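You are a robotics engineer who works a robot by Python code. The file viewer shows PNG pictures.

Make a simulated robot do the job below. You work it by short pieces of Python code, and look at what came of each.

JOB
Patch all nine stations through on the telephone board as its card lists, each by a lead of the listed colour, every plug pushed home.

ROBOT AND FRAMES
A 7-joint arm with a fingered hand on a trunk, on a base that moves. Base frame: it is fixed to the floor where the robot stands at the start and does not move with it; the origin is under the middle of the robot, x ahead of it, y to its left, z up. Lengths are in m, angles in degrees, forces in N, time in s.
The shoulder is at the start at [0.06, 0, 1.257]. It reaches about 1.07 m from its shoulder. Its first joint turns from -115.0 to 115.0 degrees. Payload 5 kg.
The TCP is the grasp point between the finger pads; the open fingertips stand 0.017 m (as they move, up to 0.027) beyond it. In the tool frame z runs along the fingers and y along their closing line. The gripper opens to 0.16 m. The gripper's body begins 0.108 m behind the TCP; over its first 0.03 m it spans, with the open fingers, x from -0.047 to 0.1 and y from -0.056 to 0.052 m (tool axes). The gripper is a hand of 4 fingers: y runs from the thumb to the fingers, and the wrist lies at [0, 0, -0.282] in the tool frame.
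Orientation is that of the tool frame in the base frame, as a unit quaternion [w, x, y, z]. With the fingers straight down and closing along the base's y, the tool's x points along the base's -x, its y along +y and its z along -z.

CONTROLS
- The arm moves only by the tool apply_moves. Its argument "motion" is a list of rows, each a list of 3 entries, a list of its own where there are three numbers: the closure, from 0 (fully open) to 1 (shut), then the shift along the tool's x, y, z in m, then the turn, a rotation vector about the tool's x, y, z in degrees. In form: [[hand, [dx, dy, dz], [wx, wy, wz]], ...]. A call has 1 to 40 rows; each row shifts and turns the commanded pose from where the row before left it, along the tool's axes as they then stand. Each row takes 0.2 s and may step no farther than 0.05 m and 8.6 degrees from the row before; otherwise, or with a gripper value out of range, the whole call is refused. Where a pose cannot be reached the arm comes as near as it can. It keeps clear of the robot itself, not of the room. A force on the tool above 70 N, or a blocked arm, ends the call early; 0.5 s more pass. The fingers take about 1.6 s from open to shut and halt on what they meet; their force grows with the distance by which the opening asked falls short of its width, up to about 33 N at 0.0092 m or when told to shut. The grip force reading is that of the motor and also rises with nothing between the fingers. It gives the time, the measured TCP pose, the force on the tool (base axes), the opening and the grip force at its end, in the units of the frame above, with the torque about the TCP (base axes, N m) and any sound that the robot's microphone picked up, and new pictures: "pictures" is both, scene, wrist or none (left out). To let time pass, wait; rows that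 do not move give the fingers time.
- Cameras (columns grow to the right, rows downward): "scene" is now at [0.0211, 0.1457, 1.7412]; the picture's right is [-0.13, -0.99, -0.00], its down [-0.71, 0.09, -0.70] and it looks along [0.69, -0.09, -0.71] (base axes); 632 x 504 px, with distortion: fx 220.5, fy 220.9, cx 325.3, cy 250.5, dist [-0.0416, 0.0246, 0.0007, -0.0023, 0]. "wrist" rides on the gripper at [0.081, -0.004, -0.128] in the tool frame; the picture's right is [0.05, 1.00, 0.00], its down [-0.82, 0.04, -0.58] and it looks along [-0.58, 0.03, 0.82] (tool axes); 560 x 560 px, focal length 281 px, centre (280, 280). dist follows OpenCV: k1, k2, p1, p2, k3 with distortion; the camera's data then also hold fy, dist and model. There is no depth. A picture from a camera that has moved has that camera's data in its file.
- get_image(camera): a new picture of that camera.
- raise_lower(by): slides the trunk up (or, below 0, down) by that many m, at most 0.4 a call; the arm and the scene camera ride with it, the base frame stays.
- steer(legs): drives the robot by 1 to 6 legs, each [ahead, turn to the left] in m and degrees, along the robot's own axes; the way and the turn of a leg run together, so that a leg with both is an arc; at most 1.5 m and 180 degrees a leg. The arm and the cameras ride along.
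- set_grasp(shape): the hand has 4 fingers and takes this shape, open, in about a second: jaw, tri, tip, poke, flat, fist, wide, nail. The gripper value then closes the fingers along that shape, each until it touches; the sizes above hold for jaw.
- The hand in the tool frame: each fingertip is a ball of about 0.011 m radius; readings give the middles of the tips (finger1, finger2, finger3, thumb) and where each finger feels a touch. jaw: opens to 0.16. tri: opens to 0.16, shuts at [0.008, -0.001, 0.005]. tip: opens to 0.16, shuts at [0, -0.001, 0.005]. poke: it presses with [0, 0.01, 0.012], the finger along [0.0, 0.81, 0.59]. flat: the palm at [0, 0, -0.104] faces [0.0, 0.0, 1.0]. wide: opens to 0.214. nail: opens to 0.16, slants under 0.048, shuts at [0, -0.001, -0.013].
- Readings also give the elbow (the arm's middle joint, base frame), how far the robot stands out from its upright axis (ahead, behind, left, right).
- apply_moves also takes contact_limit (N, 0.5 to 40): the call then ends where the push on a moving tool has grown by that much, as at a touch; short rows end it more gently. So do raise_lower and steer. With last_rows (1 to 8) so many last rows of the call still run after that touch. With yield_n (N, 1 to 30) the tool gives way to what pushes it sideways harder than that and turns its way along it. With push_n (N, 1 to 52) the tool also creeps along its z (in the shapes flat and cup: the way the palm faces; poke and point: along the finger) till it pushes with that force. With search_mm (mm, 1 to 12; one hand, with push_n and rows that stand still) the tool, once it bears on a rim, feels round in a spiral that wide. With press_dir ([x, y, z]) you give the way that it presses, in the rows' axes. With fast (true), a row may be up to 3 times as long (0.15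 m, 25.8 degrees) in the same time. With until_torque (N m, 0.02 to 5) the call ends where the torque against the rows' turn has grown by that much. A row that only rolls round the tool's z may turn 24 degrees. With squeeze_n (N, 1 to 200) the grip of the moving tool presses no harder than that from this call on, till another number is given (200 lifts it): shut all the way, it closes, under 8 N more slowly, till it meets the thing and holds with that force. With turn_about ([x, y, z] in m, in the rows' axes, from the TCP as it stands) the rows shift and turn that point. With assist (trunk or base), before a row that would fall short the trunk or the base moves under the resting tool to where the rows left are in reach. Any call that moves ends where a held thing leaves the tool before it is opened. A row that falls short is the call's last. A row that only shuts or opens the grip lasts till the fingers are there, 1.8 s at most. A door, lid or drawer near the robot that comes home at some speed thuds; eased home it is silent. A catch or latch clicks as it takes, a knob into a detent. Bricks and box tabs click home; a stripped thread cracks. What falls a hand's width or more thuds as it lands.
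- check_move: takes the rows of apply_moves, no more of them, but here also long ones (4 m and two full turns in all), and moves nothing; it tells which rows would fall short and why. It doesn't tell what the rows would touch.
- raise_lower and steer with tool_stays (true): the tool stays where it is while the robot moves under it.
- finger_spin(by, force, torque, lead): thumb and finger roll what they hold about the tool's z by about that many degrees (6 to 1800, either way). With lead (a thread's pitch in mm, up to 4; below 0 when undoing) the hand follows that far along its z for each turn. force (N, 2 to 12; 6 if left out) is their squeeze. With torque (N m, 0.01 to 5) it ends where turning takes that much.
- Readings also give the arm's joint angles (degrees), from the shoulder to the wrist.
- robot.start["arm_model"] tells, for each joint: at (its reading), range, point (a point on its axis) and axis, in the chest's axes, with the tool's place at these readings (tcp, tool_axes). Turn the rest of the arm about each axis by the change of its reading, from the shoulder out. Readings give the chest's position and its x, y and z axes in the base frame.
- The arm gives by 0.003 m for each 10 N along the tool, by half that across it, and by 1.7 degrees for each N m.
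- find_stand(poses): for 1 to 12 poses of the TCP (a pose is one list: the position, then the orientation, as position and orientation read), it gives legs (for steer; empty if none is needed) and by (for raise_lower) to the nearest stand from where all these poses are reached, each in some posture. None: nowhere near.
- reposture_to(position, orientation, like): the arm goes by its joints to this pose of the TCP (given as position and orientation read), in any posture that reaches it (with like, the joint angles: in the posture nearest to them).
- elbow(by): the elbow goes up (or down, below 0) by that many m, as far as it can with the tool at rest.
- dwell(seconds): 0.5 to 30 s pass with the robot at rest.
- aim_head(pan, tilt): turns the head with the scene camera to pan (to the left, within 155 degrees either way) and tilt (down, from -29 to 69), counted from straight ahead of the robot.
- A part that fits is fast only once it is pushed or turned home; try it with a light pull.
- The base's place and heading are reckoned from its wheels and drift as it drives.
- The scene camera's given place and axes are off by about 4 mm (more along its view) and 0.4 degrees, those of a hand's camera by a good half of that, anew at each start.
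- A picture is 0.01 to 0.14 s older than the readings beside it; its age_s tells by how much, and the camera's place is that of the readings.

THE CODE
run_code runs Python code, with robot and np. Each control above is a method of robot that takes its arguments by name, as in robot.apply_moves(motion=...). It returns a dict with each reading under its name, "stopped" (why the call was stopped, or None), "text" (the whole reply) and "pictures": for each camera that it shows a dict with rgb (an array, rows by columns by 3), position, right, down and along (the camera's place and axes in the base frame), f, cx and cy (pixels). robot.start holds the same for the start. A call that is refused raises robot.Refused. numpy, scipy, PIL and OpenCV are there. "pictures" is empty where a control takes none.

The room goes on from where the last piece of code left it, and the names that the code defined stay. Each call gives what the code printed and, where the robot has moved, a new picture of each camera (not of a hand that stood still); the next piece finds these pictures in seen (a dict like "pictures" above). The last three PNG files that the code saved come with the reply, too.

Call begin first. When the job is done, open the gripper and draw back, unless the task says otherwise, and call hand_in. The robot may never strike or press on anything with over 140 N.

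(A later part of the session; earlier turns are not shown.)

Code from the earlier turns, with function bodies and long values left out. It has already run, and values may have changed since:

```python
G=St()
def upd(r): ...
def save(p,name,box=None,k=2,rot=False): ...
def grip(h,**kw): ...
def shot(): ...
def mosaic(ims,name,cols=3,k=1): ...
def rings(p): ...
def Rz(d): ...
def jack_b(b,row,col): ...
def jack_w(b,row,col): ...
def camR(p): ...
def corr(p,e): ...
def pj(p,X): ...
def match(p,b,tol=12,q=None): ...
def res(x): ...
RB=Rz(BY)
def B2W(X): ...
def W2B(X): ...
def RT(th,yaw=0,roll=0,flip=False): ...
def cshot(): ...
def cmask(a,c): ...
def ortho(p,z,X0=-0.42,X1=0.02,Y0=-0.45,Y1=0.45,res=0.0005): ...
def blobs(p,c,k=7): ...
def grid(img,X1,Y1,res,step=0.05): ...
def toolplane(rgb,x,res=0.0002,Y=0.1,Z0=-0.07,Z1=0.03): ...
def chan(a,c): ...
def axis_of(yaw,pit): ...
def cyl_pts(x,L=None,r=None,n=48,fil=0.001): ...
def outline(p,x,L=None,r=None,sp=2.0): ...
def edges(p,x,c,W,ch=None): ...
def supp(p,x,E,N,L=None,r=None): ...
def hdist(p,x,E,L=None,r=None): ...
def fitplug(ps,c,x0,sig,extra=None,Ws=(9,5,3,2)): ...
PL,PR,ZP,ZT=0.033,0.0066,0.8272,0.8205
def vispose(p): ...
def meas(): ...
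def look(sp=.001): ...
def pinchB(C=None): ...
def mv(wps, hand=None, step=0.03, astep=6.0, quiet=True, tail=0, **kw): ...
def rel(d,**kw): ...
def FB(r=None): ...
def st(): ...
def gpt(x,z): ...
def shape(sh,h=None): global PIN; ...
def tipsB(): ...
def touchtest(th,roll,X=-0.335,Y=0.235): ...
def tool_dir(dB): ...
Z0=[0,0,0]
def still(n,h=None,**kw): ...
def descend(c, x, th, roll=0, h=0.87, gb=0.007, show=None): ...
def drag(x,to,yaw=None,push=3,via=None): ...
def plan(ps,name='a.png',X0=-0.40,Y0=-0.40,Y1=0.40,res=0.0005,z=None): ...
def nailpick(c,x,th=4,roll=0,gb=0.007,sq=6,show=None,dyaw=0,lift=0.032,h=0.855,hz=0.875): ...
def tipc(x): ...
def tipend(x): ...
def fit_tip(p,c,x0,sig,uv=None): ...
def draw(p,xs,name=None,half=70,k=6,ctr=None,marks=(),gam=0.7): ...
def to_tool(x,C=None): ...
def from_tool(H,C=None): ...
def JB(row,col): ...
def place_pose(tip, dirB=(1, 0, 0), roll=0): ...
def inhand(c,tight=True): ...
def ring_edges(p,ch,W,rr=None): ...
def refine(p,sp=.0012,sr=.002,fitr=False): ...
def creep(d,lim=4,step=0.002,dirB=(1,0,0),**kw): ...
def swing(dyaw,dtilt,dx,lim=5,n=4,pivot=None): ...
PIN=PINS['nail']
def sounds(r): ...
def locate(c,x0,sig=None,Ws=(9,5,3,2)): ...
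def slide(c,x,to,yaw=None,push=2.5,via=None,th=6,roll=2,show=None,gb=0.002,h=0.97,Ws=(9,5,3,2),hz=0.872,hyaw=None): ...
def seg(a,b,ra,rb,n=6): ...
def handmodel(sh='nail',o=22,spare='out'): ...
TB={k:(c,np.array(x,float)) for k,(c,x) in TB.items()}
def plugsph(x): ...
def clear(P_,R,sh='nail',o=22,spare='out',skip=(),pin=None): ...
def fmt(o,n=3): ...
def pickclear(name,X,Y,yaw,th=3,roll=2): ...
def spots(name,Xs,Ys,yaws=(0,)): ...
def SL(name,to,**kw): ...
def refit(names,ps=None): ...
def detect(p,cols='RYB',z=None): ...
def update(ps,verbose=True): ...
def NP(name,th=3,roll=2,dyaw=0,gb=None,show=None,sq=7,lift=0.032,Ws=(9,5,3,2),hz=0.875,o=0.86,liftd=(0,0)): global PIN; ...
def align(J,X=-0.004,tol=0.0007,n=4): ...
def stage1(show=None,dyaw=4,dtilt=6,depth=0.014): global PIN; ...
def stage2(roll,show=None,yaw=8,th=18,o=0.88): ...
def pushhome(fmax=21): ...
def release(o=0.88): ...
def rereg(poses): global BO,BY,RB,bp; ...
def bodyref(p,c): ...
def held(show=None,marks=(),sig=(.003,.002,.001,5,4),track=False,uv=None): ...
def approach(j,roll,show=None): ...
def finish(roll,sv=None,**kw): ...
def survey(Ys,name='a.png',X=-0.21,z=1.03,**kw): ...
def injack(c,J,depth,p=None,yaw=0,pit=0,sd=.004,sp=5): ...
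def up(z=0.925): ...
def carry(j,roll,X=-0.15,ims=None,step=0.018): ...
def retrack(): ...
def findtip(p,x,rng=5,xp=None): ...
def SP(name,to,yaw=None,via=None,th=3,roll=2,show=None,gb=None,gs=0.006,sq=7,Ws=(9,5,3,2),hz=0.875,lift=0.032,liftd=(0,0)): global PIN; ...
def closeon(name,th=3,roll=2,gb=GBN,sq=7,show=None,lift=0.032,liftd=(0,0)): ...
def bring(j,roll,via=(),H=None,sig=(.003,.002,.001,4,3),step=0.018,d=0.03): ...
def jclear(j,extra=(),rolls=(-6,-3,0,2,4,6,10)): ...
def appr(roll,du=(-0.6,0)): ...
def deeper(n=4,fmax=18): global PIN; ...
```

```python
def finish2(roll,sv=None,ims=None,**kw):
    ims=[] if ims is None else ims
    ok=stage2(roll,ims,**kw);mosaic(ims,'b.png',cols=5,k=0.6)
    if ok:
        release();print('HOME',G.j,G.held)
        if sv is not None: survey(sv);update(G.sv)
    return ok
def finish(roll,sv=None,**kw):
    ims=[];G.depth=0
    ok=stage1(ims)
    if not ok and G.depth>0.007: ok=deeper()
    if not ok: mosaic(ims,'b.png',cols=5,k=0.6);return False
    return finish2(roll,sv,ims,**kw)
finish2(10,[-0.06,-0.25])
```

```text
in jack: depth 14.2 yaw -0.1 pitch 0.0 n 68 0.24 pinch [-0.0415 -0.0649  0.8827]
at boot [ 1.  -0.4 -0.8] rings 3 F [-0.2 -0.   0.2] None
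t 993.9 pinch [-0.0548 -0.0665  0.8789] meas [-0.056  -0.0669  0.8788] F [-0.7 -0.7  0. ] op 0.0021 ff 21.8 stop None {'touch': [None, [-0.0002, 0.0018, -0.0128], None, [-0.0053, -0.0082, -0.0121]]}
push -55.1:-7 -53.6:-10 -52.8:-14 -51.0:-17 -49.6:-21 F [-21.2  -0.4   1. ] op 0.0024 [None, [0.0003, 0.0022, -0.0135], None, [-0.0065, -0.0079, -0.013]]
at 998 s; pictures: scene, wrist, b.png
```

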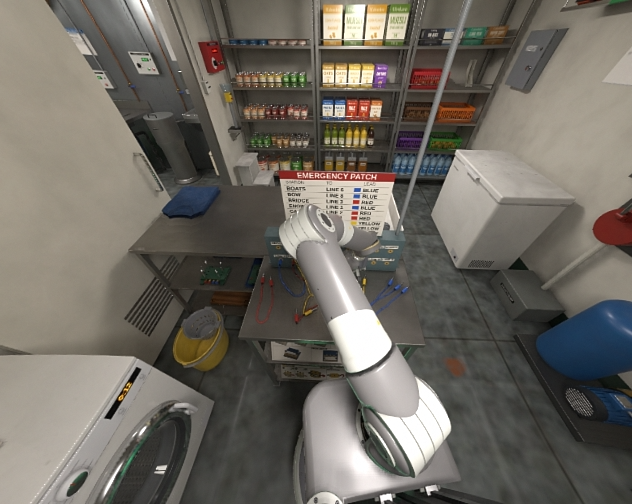

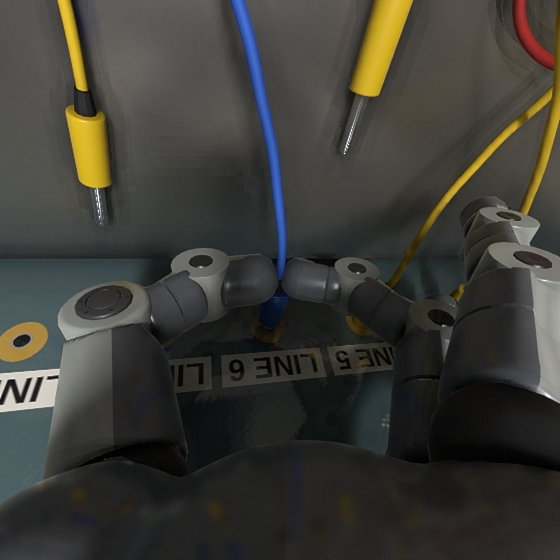

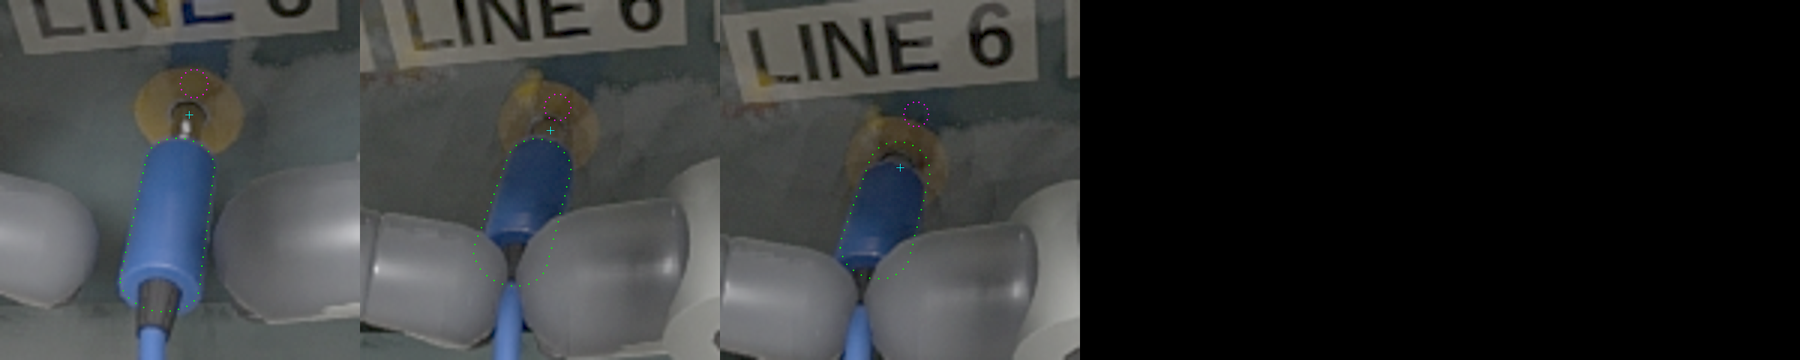

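```python
print(G.r['text'][:900])
print(pinchB(),FB())
ims=[];J=JB(0,6);look();xx=injack('B',J,0.021);ims.append(draw(G.p,[xx],half=110,k=4,marks=[J],gam=0.45))
for k in range(4):
    r=upd(robot.apply_moves(motion=[[1.0,[0.001*v for v in tool_dir([1,0,0])],Z0]]*2+[[1.0,Z0,Z0]]))
    print(pinchB(meas()).round(4),FB(r).round(1),(RB.T@np.array(r['moment'])).round(2),r.get('touch'),r.get('heard'),r['opening'])
    if FB(r)[0]<-22:break
look();xx=injack('B',J,0.021);ims.append(draw(G.p,[xx],half=110,k=4,marks=[J],gam=0.45));mosaic(ims,'b.png',cols=2,k=0.9)
```

```text
clock: 997.6
position: [0.6467, -0.0381, 0.8674]
orientation: [0.156, 0.031, 0.984, 0.085]
force: [-4.9, 0.1, 0.1]
moment: [-0.01, -0.07, -0.19]
opening: 0.0019
finger_force: 22.2
shape: nail
fingertips: [[0.0296, 0.0999, 0.0029], [0.0004, 0.0088, -0.0125], [-0.03, 0.1001, 0.0031], [0.0007, -0.0136, -0.0146]]
touch: [-, [0.0001, 0.0017, -0.0128], -, [-0.0074, -0.0077, -0.0128]]
joint angles: [-27.7, 60.6, -48.5, 103.6, -75.2, -55.0, 35.8]
elbow: [0.3521, 0.1391, 1.3851]
joints allow a turn about the tool's z of: [130.0, -240.0]
trunk travel left (down, up): [-0.825, 0.165]
robot x, y, heading: [-0.0304, 0.0044, 0.2]
stands out: [0.726, 0.302, 0.345, 0.345]
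chest position: [-0.0328, 0.0009, 1.2161]
chest axes: [[1.0, 0.0047, 0.0002], [-0.0047, 1.0, -0.0001], [-0.0002, 0.0001, 1.0]]
head pan, tilt: [-7.6, 45.4]
[-0.0511 -0.0663  0.8795] [-4.8459 -0.7331  0.1   ]
in jack: depth 21.0 yaw 0.5 pitch 0.0 n 8 0.24 pinch [-0.0508 -0.0665  0.8792]
[-0.0504 -0.0674  0.8799] [-12.   -1.   -0.6] [ 0.05 -0.1  -0.28] [None, [-0.0009, 0.0023, -0.0139], None, [-0.0066, -0.0077, -0.0121]] None 0.0019
[-0.0497 -0.0662  0.8788] [-15.8  -1.3   0.7] [ 0.03 -0.16 -0.31] [None, [-0.0003, 0.0014, -0.0128], None, [-0.0067, -0.0079, -0.0127]] None 0.0023
[-0.0493 -0.0663  0.8789] [-20.4  -0.4  -0.4] [-0.02 -0.26 -0.34] [None, [0.0011, 0.0019, -0.0127], None, [-0.0071, -0.0081, -0.0122]] None 0.0023
[-0.0465 -0.0675  0.8796] [-19.1   0.6   0. ] [ 0.03 -0.22 -0.35] [None, [0.0006, 0.0021, -0.0131], None, [-0.0074, -0.0076, -0.0134]] None 0.0024
in jack: depth 21.0 yaw 0.2 pitch 0.0 n 7 0.01 pinch [-0.0475 -0.0667  0.8788]
at 1001 s; pictures: scene, wrist, b.png
```

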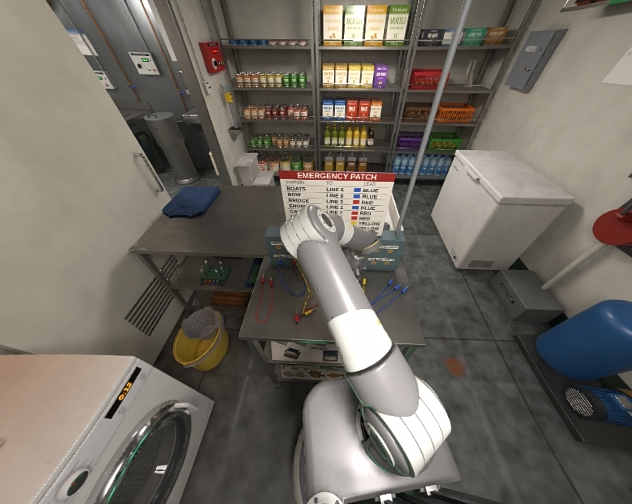

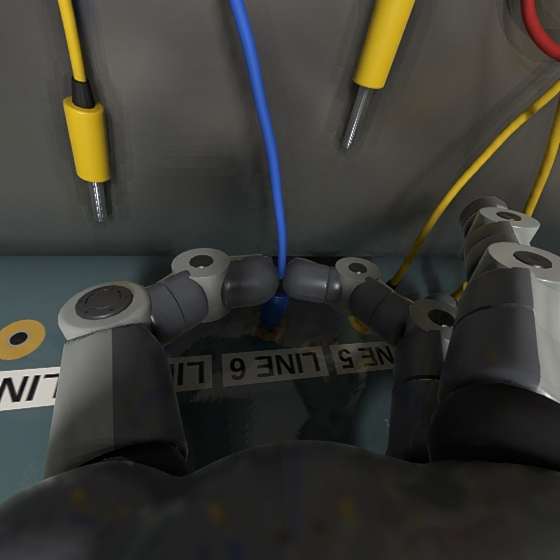

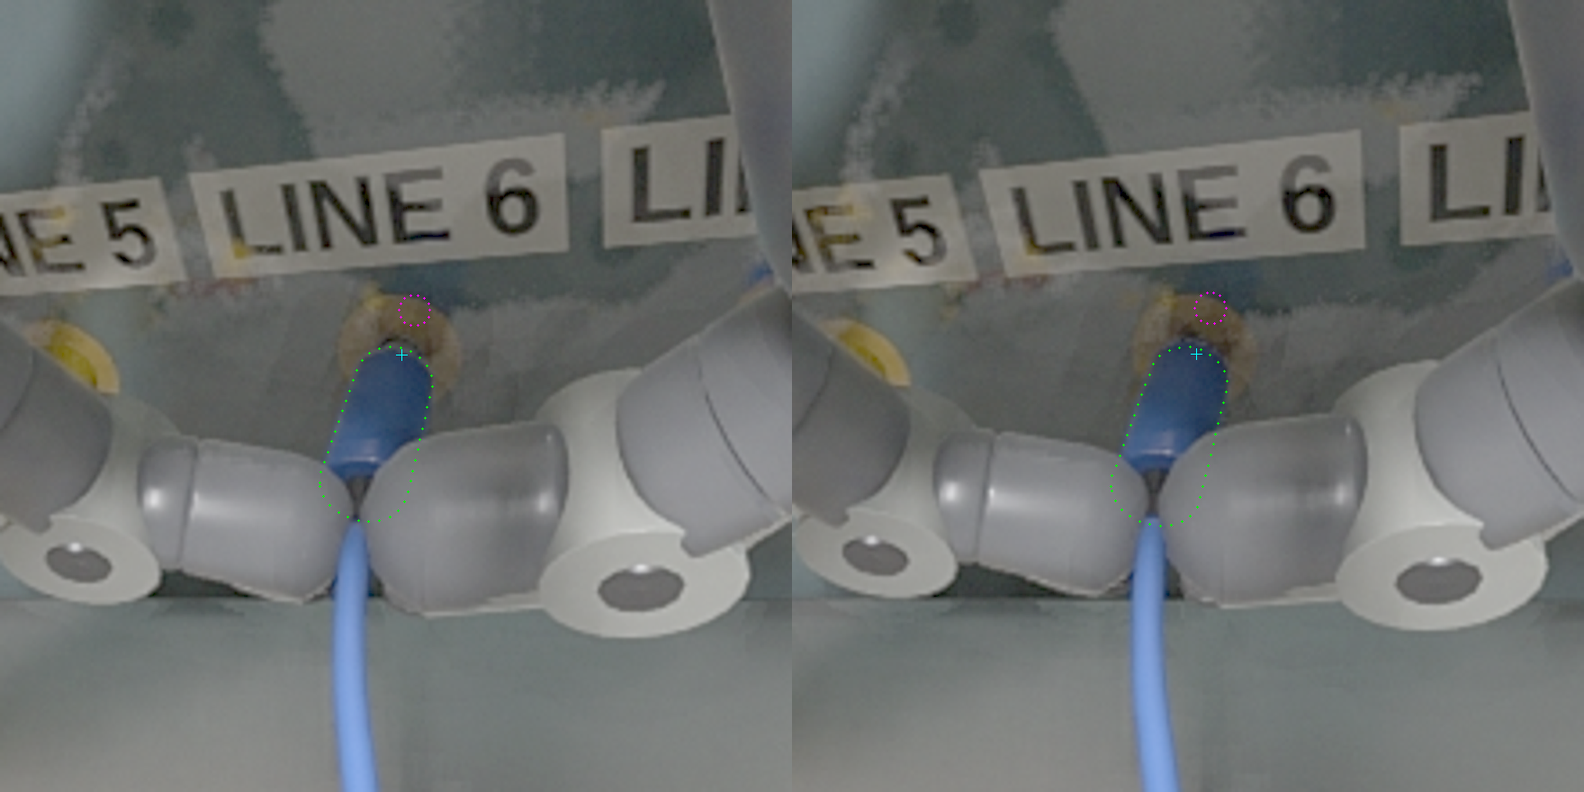

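```python
def pushhome(fmax=30):
    snap=False;P0,R0=G.C;log=[];Fs=0;after=0
    for k in range(18):
        d=0.0025 if not snap else 0.0015
        r=upd(robot.apply_moves(motion=[[1.0,[d/2*v for v in tool_dir([1,0,0])],Z0]]*2))
        hd=r.get('heard');F=FB(r)
        log.append('%.1f:%.0f%s'%(pinchB(meas())[0]*1000,F[0],'*'+hd if hd else ''))
        if snap: after+=1
        if hd and not snap: snap=True;Fs=F[0]
        if r['stopped'] or F[0]<-fmax or (snap and after>=1 and F[0]<min(-17,Fs-4)) or r['opening']>0.006 or pinchB(meas())[0]>-0.034: break
    print('push',' '.join(log),'F',F.round(1),'op',r['opening'],r.get('touch'))
    upd(robot.apply_moves(motion=[[1.0,[0.00033*F[0]/2*v for v in tool_dir([1,0,0])],Z0]]*2));G.C=meas()
    return snap
ok=pushhome();look()
draw(G.p,[np.r_[J+[-PL/2,0,0],0,0]],'b.png',half=60,k=5,marks=[J],gam=0.5)
if ok:
    release();print('HOME',G.j,G.held);survey([-0.06,-0.25]);update(G.sv)
```

```text
push -44.5:-16 -40.2:-16*snap -39.7:-16 -39.4:-23 F [-22.6  -0.    1.2] op 0.0027 [None, [-0.0005, 0.0013, -0.0128], None, [-0.0071, -0.0081, -0.0128]]
HOME (0, 6) ('B2a', 'B')
Y3a -> [-0.136 -0.034  3.536]
B3a -> [ -0.106  -0.309 -51.237]
B3b -> [ -0.122  -0.34  -49.563]
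B2b -> [ -0.081  -0.283 -29.761]
seen ['B2b', 'B3a', 'B3b', 'R3a', 'Y1a', 'Y3a', 'Y3b']
at 1013 s; pictures: scene, wrist, b.png, a.png
```

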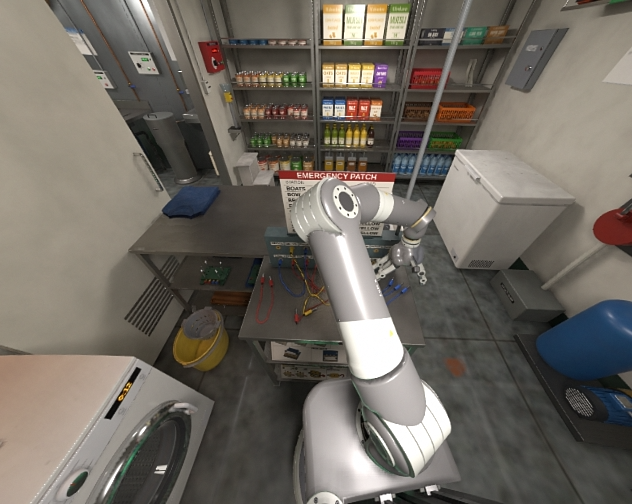

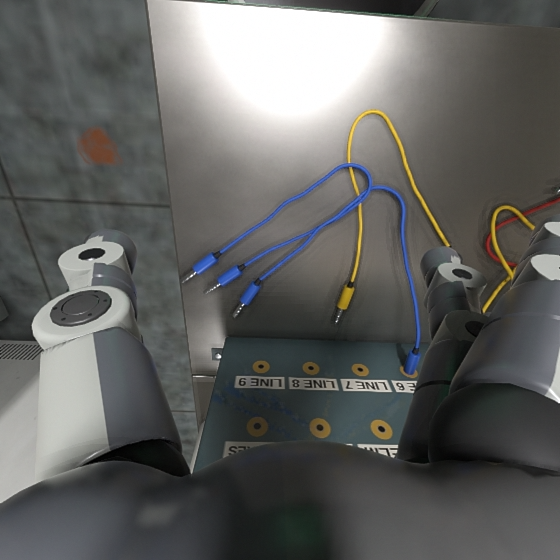

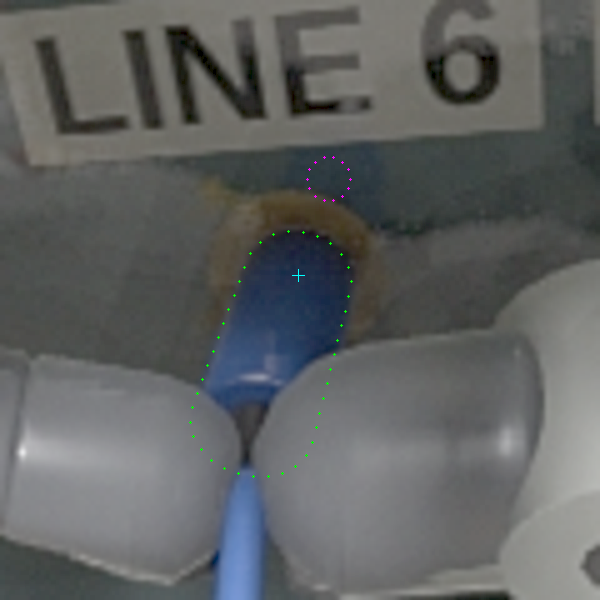

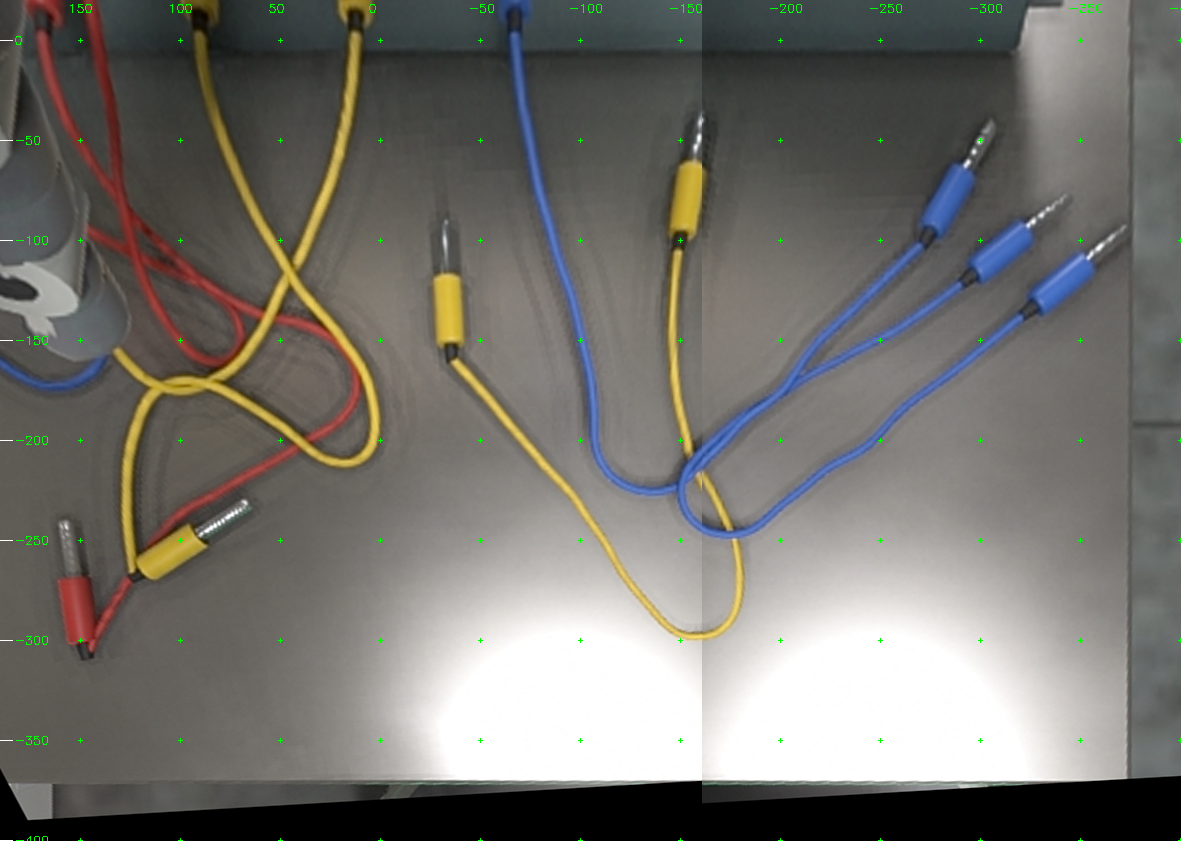

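```python
print(TB['Y3b']);spots('Y3b',[-0.07,-0.08,-0.09,-0.10],[-0.153,-0.17,-0.185,-0.2],yaws=(-12,0,10))
```

```text
('Y', array([-0.0806, -0.1534,  0.8272, -9.4926,  0.0025]))
yaw -12  Y: -153 -170 -185 -200
   X  -70   -11  -14  -10    0
   X  -80    -9  -10   -7    1
   X  -90    -1   -6   -5    4
   X -100     0   -2    2    8
yaw 0  Y: -153 -170 -185 -200
   X  -70    -3   -1   -3    2
   X  -80    -6   -2    5    9
   X  -90    -6   -3    9    9
   X -100    -6   -3    9   10
yaw 10  Y: -153 -170 -185 -200
   X  -70    -8    3   15   14
   X  -80    -8    3   17   10
   X  -90    -7    3   15    9
   X -100    -4    2   14    8
at 1013 s; pictures: none, as the robot has not moved
```

```python
x=TB['Y3b'][1];g=x[:3]-0.002*axis_of(x[3],0)
print(fmt(clear(np.r_[g[:2],0.838],RT(6,x[3],5),sh='tip',o=6,skip=('Y3b',)),3),fmt(clear(np.r_[g[:2],0.872],RT(6,x[3],5),sh='tip',o=32,skip=('Y3b',)),3))
ims=[];shape('tip')
mv([([-0.12,-0.16,0.95],RT(6,-9,5)),([-0.085,-0.153,0.92],None)],hand=0.8,step=0.03)
xn=SL('Y3b',[-0.085,-0.187],yaw=10,roll=5,show=ims)
print(fmt(pickclear('Y3b',*TB['Y3b'][1][[0,1,3]])))
mosaic(ims,'b.png',cols=2)
```

```text
[(0, 'f3', '(0, 6)'), (20, 'f3', '(0, 5)'), (24, 'f1', 'Y3a')] [(22, 'f3', '(0, 6)'), (24, 'f3', 'panel'), (27, 'f3', '(0, 5)')]
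plug [-0.0814 -0.1527  0.8273 -9.8661  0.0575] 60 0.17 rings 1
t 1019.9 pinch [-0.0813 -0.1522  0.8414] meas [-0.0813 -0.1522  0.8414] F [-0.7 -0.1 -0.2] op 0.0046 ff 0.1 stop stopped in row 7: the force on the tool changed by as much as was asked; the commanded pose now lies on the row's line, as far along as the tool got {'touch': [None, None, [-0.0378, 0.1021, -0.0275], None]}
t 1022.7 pinch [-0.0852 -0.1881  0.8382] meas [-0.0852 -0.1881  0.8382] F [-0.3  1.4  2.1] op 0.0043 ff 0.0 stop None {'touch': [None, [0.0021, 0.006, 0.012], None, [-0.0004, -0.0064, 0.0116]]}
now [ -0.0859  -0.1851   0.8272 -11.2429   0.0309] 60 0.04
[(-7, 'f3', '(0, 6)'), (10, 'f1', 'Y3a'), (14, 'f3', '(0, 6)')]
at 1025 s; pictures: scene, wrist, b.png
```

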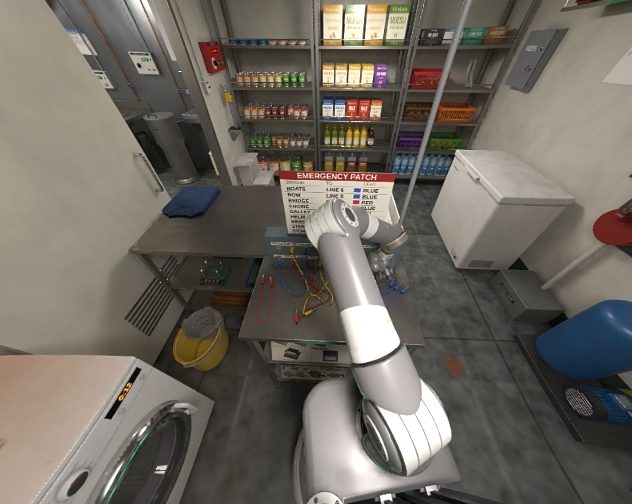

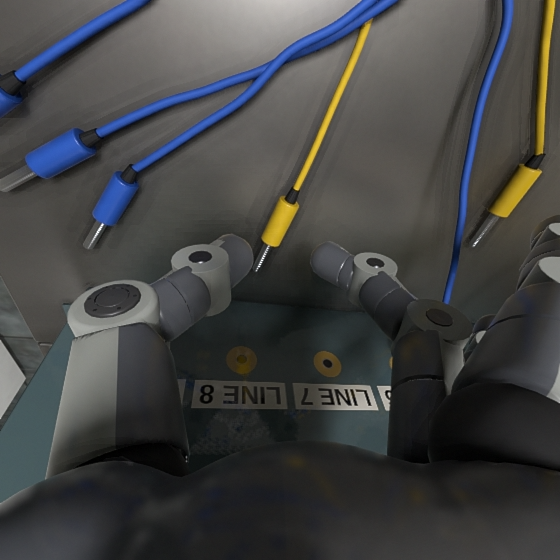

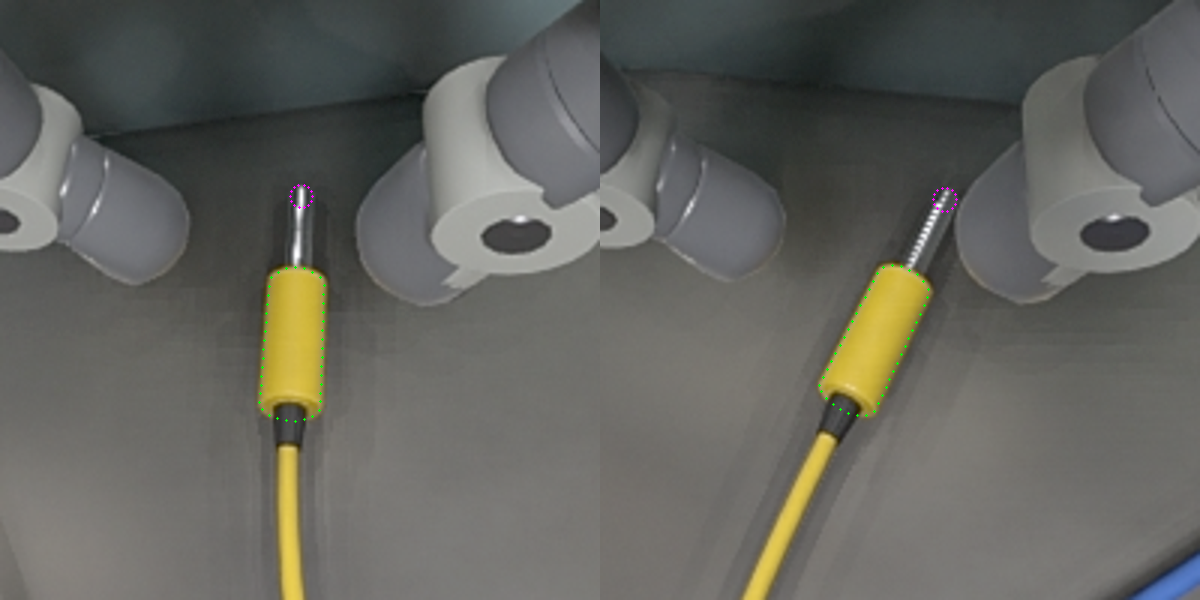

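```python
spots('Y3b',[-0.095,-0.105,-0.115],[-0.195,-0.205,-0.215],yaws=(-14,))
x=TB['Y3b'][1];g=x[:3]-0.002*axis_of(x[3],0)
print(fmt(clear(np.r_[g[:2],0.838],RT(6,-3,8),sh='tip',o=6,skip=('Y3b',)),3))
ims=[]
xn=SL('Y3b',[-0.105,-0.205],roll=7,hyaw=0,show=ims)
print(fmt(pickclear('Y3b',*TB['Y3b'][1][[0,1,3]])))
mosaic(ims,'b.png',cols=2)
```

```text
yaw -14  Y: -195 -205 -215
   X  -95     2   10    5
   X -105     7   14   12
   X -115    13   20   19
[(-2, 'f3', '(0, 6)'), (35, 'f1', 'Y3a'), (40, 'thumb', 'B2b')]
plug [ -0.0854  -0.1849   0.8273 -11.1699   0.0761] 60 0.02 rings 3
t 1028.8 pinch [-0.0877 -0.1856  0.8409] meas [-0.0877 -0.1856  0.8409] F [-0.1  0.4  0.1] op 0.0038 ff 0.0 stop stopped in row 7: the force on the tool changed by as much as was asked; the commanded pose now lies on the row's line, as far along as the tool got {'touch': [None, None, None, [-0.0011, -0.0069, 0.0126]]}
t 1031.7 pinch [-0.1076 -0.2047  0.8392] meas [-0.1076 -0.2047  0.8392] F [-0.2  0.6  1.6] op 0.0042 ff 0.0 stop None {'touch': [None, [0.0019, 0.0077, 0.0126], None, None]}
now [ -0.1025  -0.201    0.8272 -18.2531   0.0167] 60 0.06
[(10, 'f3', '(0, 6)'), (23, 'thumb', 'B2b'), (24, 'f1', 'Y3a')]
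at 1033 s; pictures: scene, wrist, b.png
```

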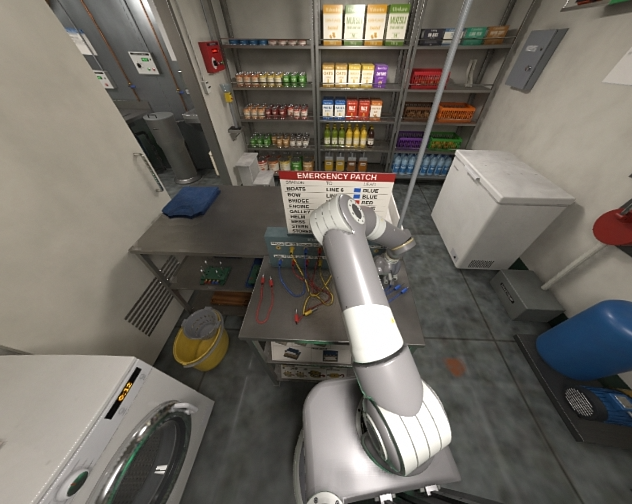

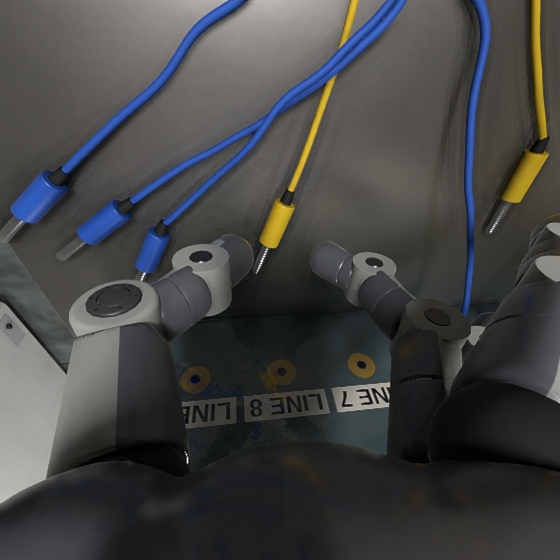

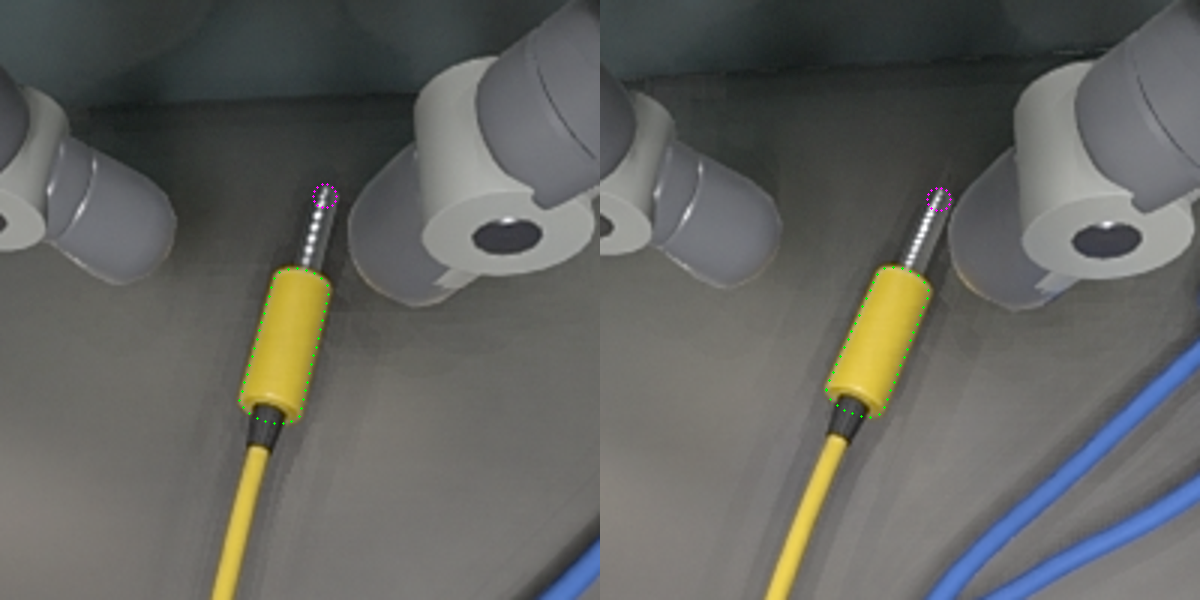

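```python
ims=[];up(0.9)
ok=NP('Y3b',show=ims,dyaw=3,o=0.87,liftd=(-0.003,0));print(ok)
if ok: held(ims)
mosaic(ims,'b.png',cols=2)
```

```text
plug [ -0.1024  -0.2011   0.8273 -18.3118   0.0571] 60 0.21 rings 3
t 1041.6 pinch [-0.113  -0.1985  0.8312] meas [-0.113  -0.1985  0.8312] F [0.4 0.4 1.4] op 0.0213 ff 0.1 stop stopped in row 9: the force on the tool changed by as much as was asked; the commanded pose now lies on the row's line, as far along as the tool got {'touch': [None, None, None, [0.0013, -0.0229, -0.0024]]}
t 1042.7 pinch [-0.113  -0.1985  0.831 ] meas [-0.113  -0.1985  0.831 ] F [-0.4  0.1  2.6] op 0.0218 ff 0.1 stop None {'touch': [None, None, None, [0.0015, -0.0229, -0.0019]]}
t 1044.0 pinch [-0.1131 -0.198   0.8307] meas [-0.1131 -0.198   0.8307] F [ 0.3 -0.2  3. ] op 0.0079 ff 6.8 stop None {'touch': [[0.0313, 0.1159, 0.0005], [0.0003, 0.005, -0.0102], None, [-0.0002, -0.0109, -0.008]]}
t 1045.5 pinch [-0.1161 -0.198   0.8627] meas [-0.1162 -0.1975  0.8614] F [-1.   0.2 -0.6] op 0.0066 ff 7.0 stop None {'touch': [None, [-0.0002, 0.0048, -0.0102], None, [-0.0003, -0.0076, -0.0102]]}
True
tip offset px -0.0 -1.0
in hand [ -0.1068  -0.201    0.8585 -16.1529   0.0116] n 50 0.23 q 1.26 rings 2 H [-0.0099 -0.0036 -0.0087] [-0.998 -0.015  0.057] op 0.0066
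at 1046 s; pictures: scene, wrist, b.png
```

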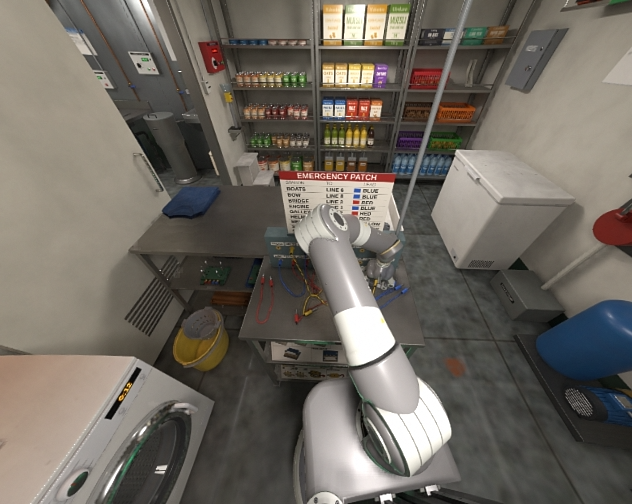

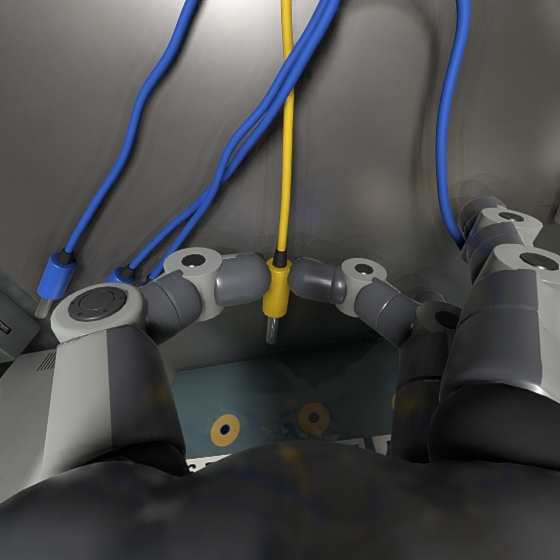

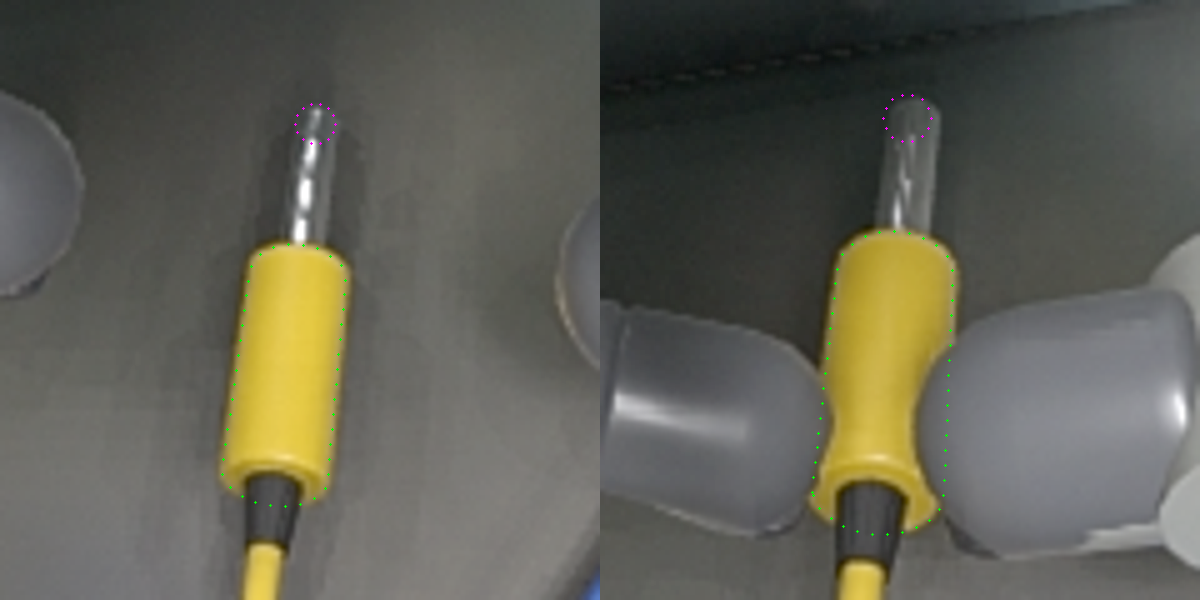

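```python
def bring2(j,roll,via,H=None,sig=(.003,.002,.001,4,3),step=0.012,d=0.03):
    if H is not None:
        a=np.array(H[1],float);G.H=(np.array(H[0],float),a/np.linalg.norm(a))
    J=JB(*j);P_,R=place_pose(J+[-d,0,0],roll=roll)
    r=mv([(np.array(p,float),R if isinstance(q,str) else q) for p,q in via]+[(P_,R)],step=step,astep=4,tail=2);st()
    ims=[];held(ims,[J],sig=sig);mosaic(ims,'b.png',cols=1);G.j=j
bring2((0,7),10,[([-0.116,-0.198,0.885],None),([-0.11,-0.18,0.895],'R'),([-0.095,-0.14,0.895],'R')],H=([-0.0099,-0.0036,-0.0087],[-0.998,-0.035,0.06]))
```

```text
t 1048.8 pinch [-0.0862 -0.1311  0.8831] meas [-0.0869 -0.1313  0.8851] F [-0.1  0.3 -0.1] op 0.0066 ff 6.8 stop None {'touch': [None, [0.0001, 0.0045, -0.0103], None, [0.0001, -0.0081, -0.0103]]}
tip offset px -1.0 0.0
in hand [-0.0768 -0.1326  0.8805  0.5218 -1.2855] n 47 0.21 q 1.73 rings 2 H [-0.0095 -0.0033 -0.0094] [-0.996 -0.026  0.081] op 0.0066
at 1049 s; pictures: scene, wrist, b.png
```

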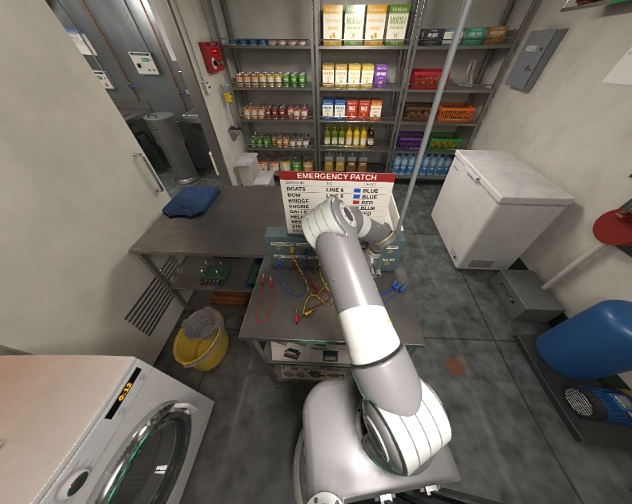

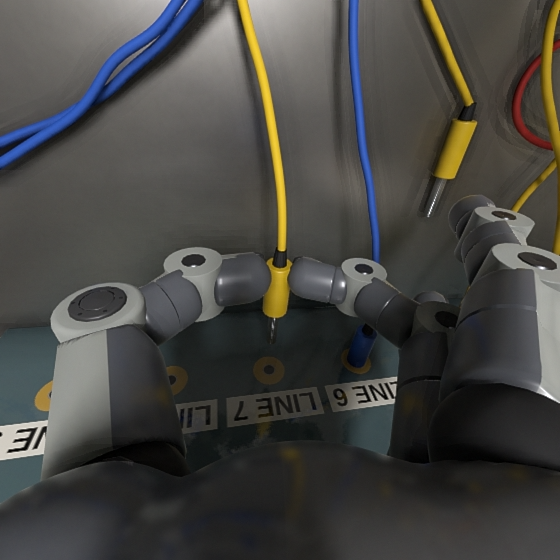

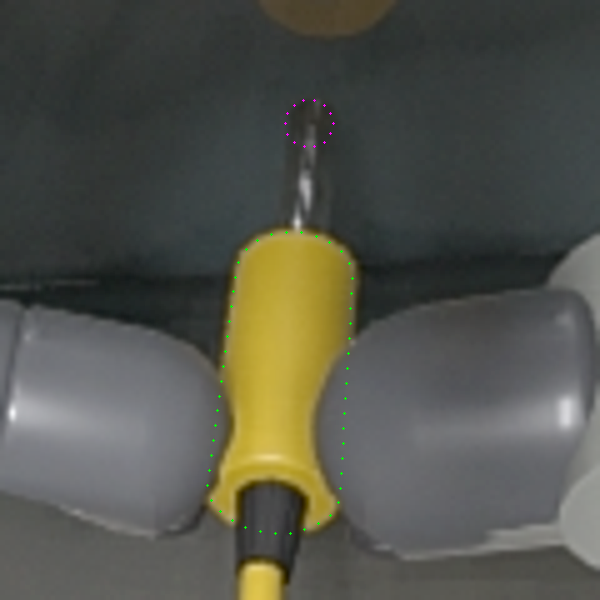

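```python
appr(10,du=(-0.5,0.3))
```

```text
in hand [-0.0772 -0.1326  0.8809  0.0688 -1.1703] n 47 0.16 q 0.0 rings 2 H [-0.0092 -0.0033 -0.0098] [-0.996 -0.034  0.078] op 0.0066
body shift px [ 0.1 -0.1 -0.1 -0. ] n 50
tip [-0.0062 -0.1322  0.8796] J [ 0.     -0.1322  0.8794] rings 3 52
[[0.0298, 0.0948, 0.0053], [-0.0003, 0.0129, -0.012], [-0.0302, 0.0938, 0.0051], [-0.0003, -0.0178, -0.0145]] [-17.9, 61.1, -46.5, 94.9, -93.3, -63.7, 54.8] [-0.1 -0.2 -0.5]
at 1051 s; pictures: scene, wrist, b.png
```

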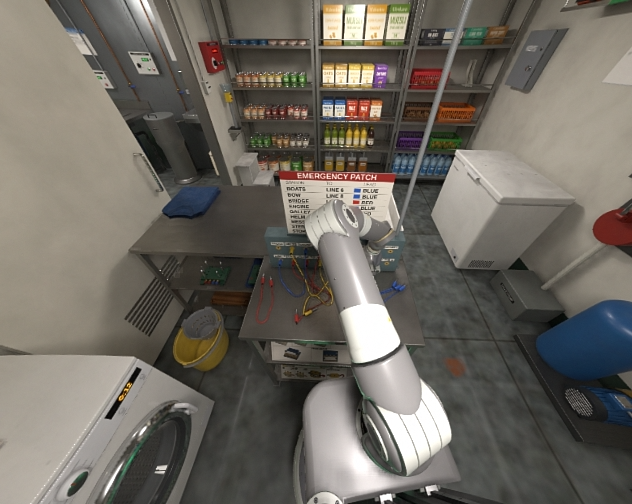

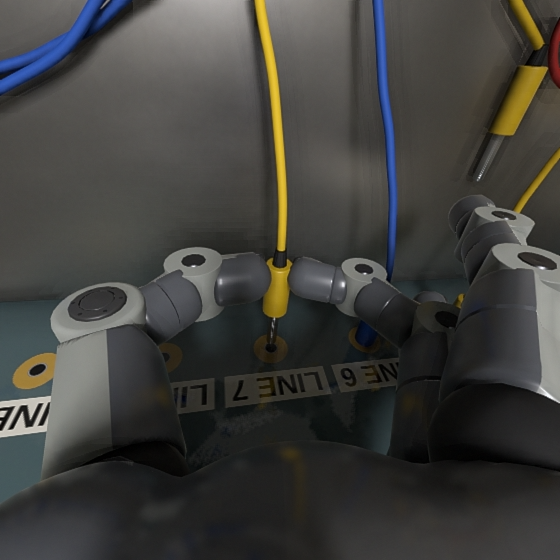

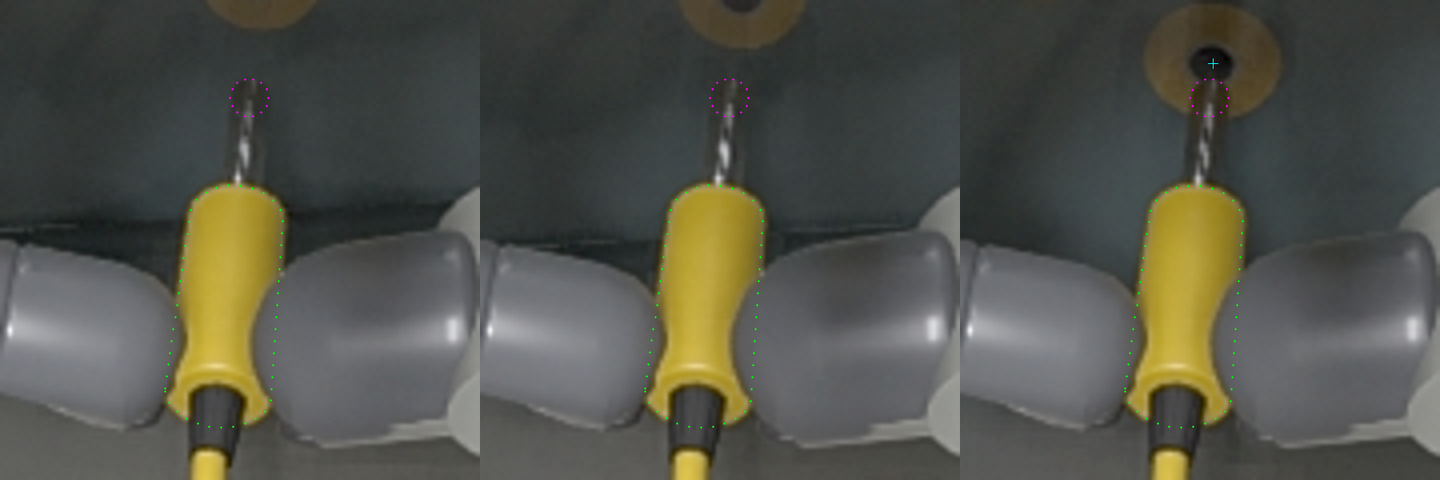

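```python
finish(10,[-0.06,-0.25])
```

```text
aligned [-6.2 -0.   0.2] [0.  0.4] rings 3 0
fed [5.2 0.1 0.7] F [-0.6 -0.3  0.2] [None, [0.0008, 0.0044, -0.0101], None, [-0.0001, -0.0089, -0.0097]]
t 1057.1 pinch [-0.0435 -0.1316  0.8784] meas [-0.0435 -0.1316  0.8784] F [-4.3  1.1  2.6] op 0.0065 ff 14.9 stop stopped in row 11: the force on the tool changed by as much as was asked; the commanded pose now lies on the row's line, as far along as the tool got {'touch': [None, [0.001, 0.0044, -0.0098], None, [-0.0012, -0.0079, -0.0098]]}
t 1057.1 pinch [-0.0435 -0.1316  0.8784] meas [-0.0435 -0.1316  0.8784] F [-4.3  1.1  2.6] op 0.0065 ff 14.9 stop stopped in row 11: the force on the tool changed by as much as was asked; the commanded pose now lies on the row's line, as far along as the tool got {'touch': [None, [0.001, 0.0044, -0.0098], None, [-0.0012, -0.0079, -0.0098]]}
in jack: depth 10.0 yaw 1.9 pitch 0.1 n 40 0.2 pinch [-0.0446 -0.133   0.8782]
in jack: depth 10.9 yaw 0.7 pitch 0.1 n 69 0.1 pinch [-0.0453 -0.1328  0.8818]
at boot [ 0.   0.6 -0.3] rings 2 F [-0.   0.   0.3] None
t 1063.0 pinch [-0.0591 -0.1316  0.8794] meas [-0.0608 -0.1331  0.8792] F [-0.6 -0.6  0. ] op 0.0017 ff 21.5 stop None {'touch': [None, [0.0002, 0.001, -0.0129], None, [-0.0057, -0.0077, -0.0133]]}
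push -59.0:-5 -56.8:-3 -55.1:-5 -54.8:-9 -51.7:-16 -50.8:-16 -47.9:-13 -46.1:-17 -41.3:-13*snap -40.8:-13 -39.8:-19 F [-18.8  -0.8   1.1] op 0.0022 [None, [0.0002, 0.0014, -0.0137], None, [-0.0057, -0.0084, -0.013]]
HOME (0, 7) ('Y3b', 'Y')
unmatched Y [  -0.139    0.011 -176.297] 28
seen ['R3a', 'Y1a']
at 1083 s; pictures: scene, wrist, b.png, a.png
```

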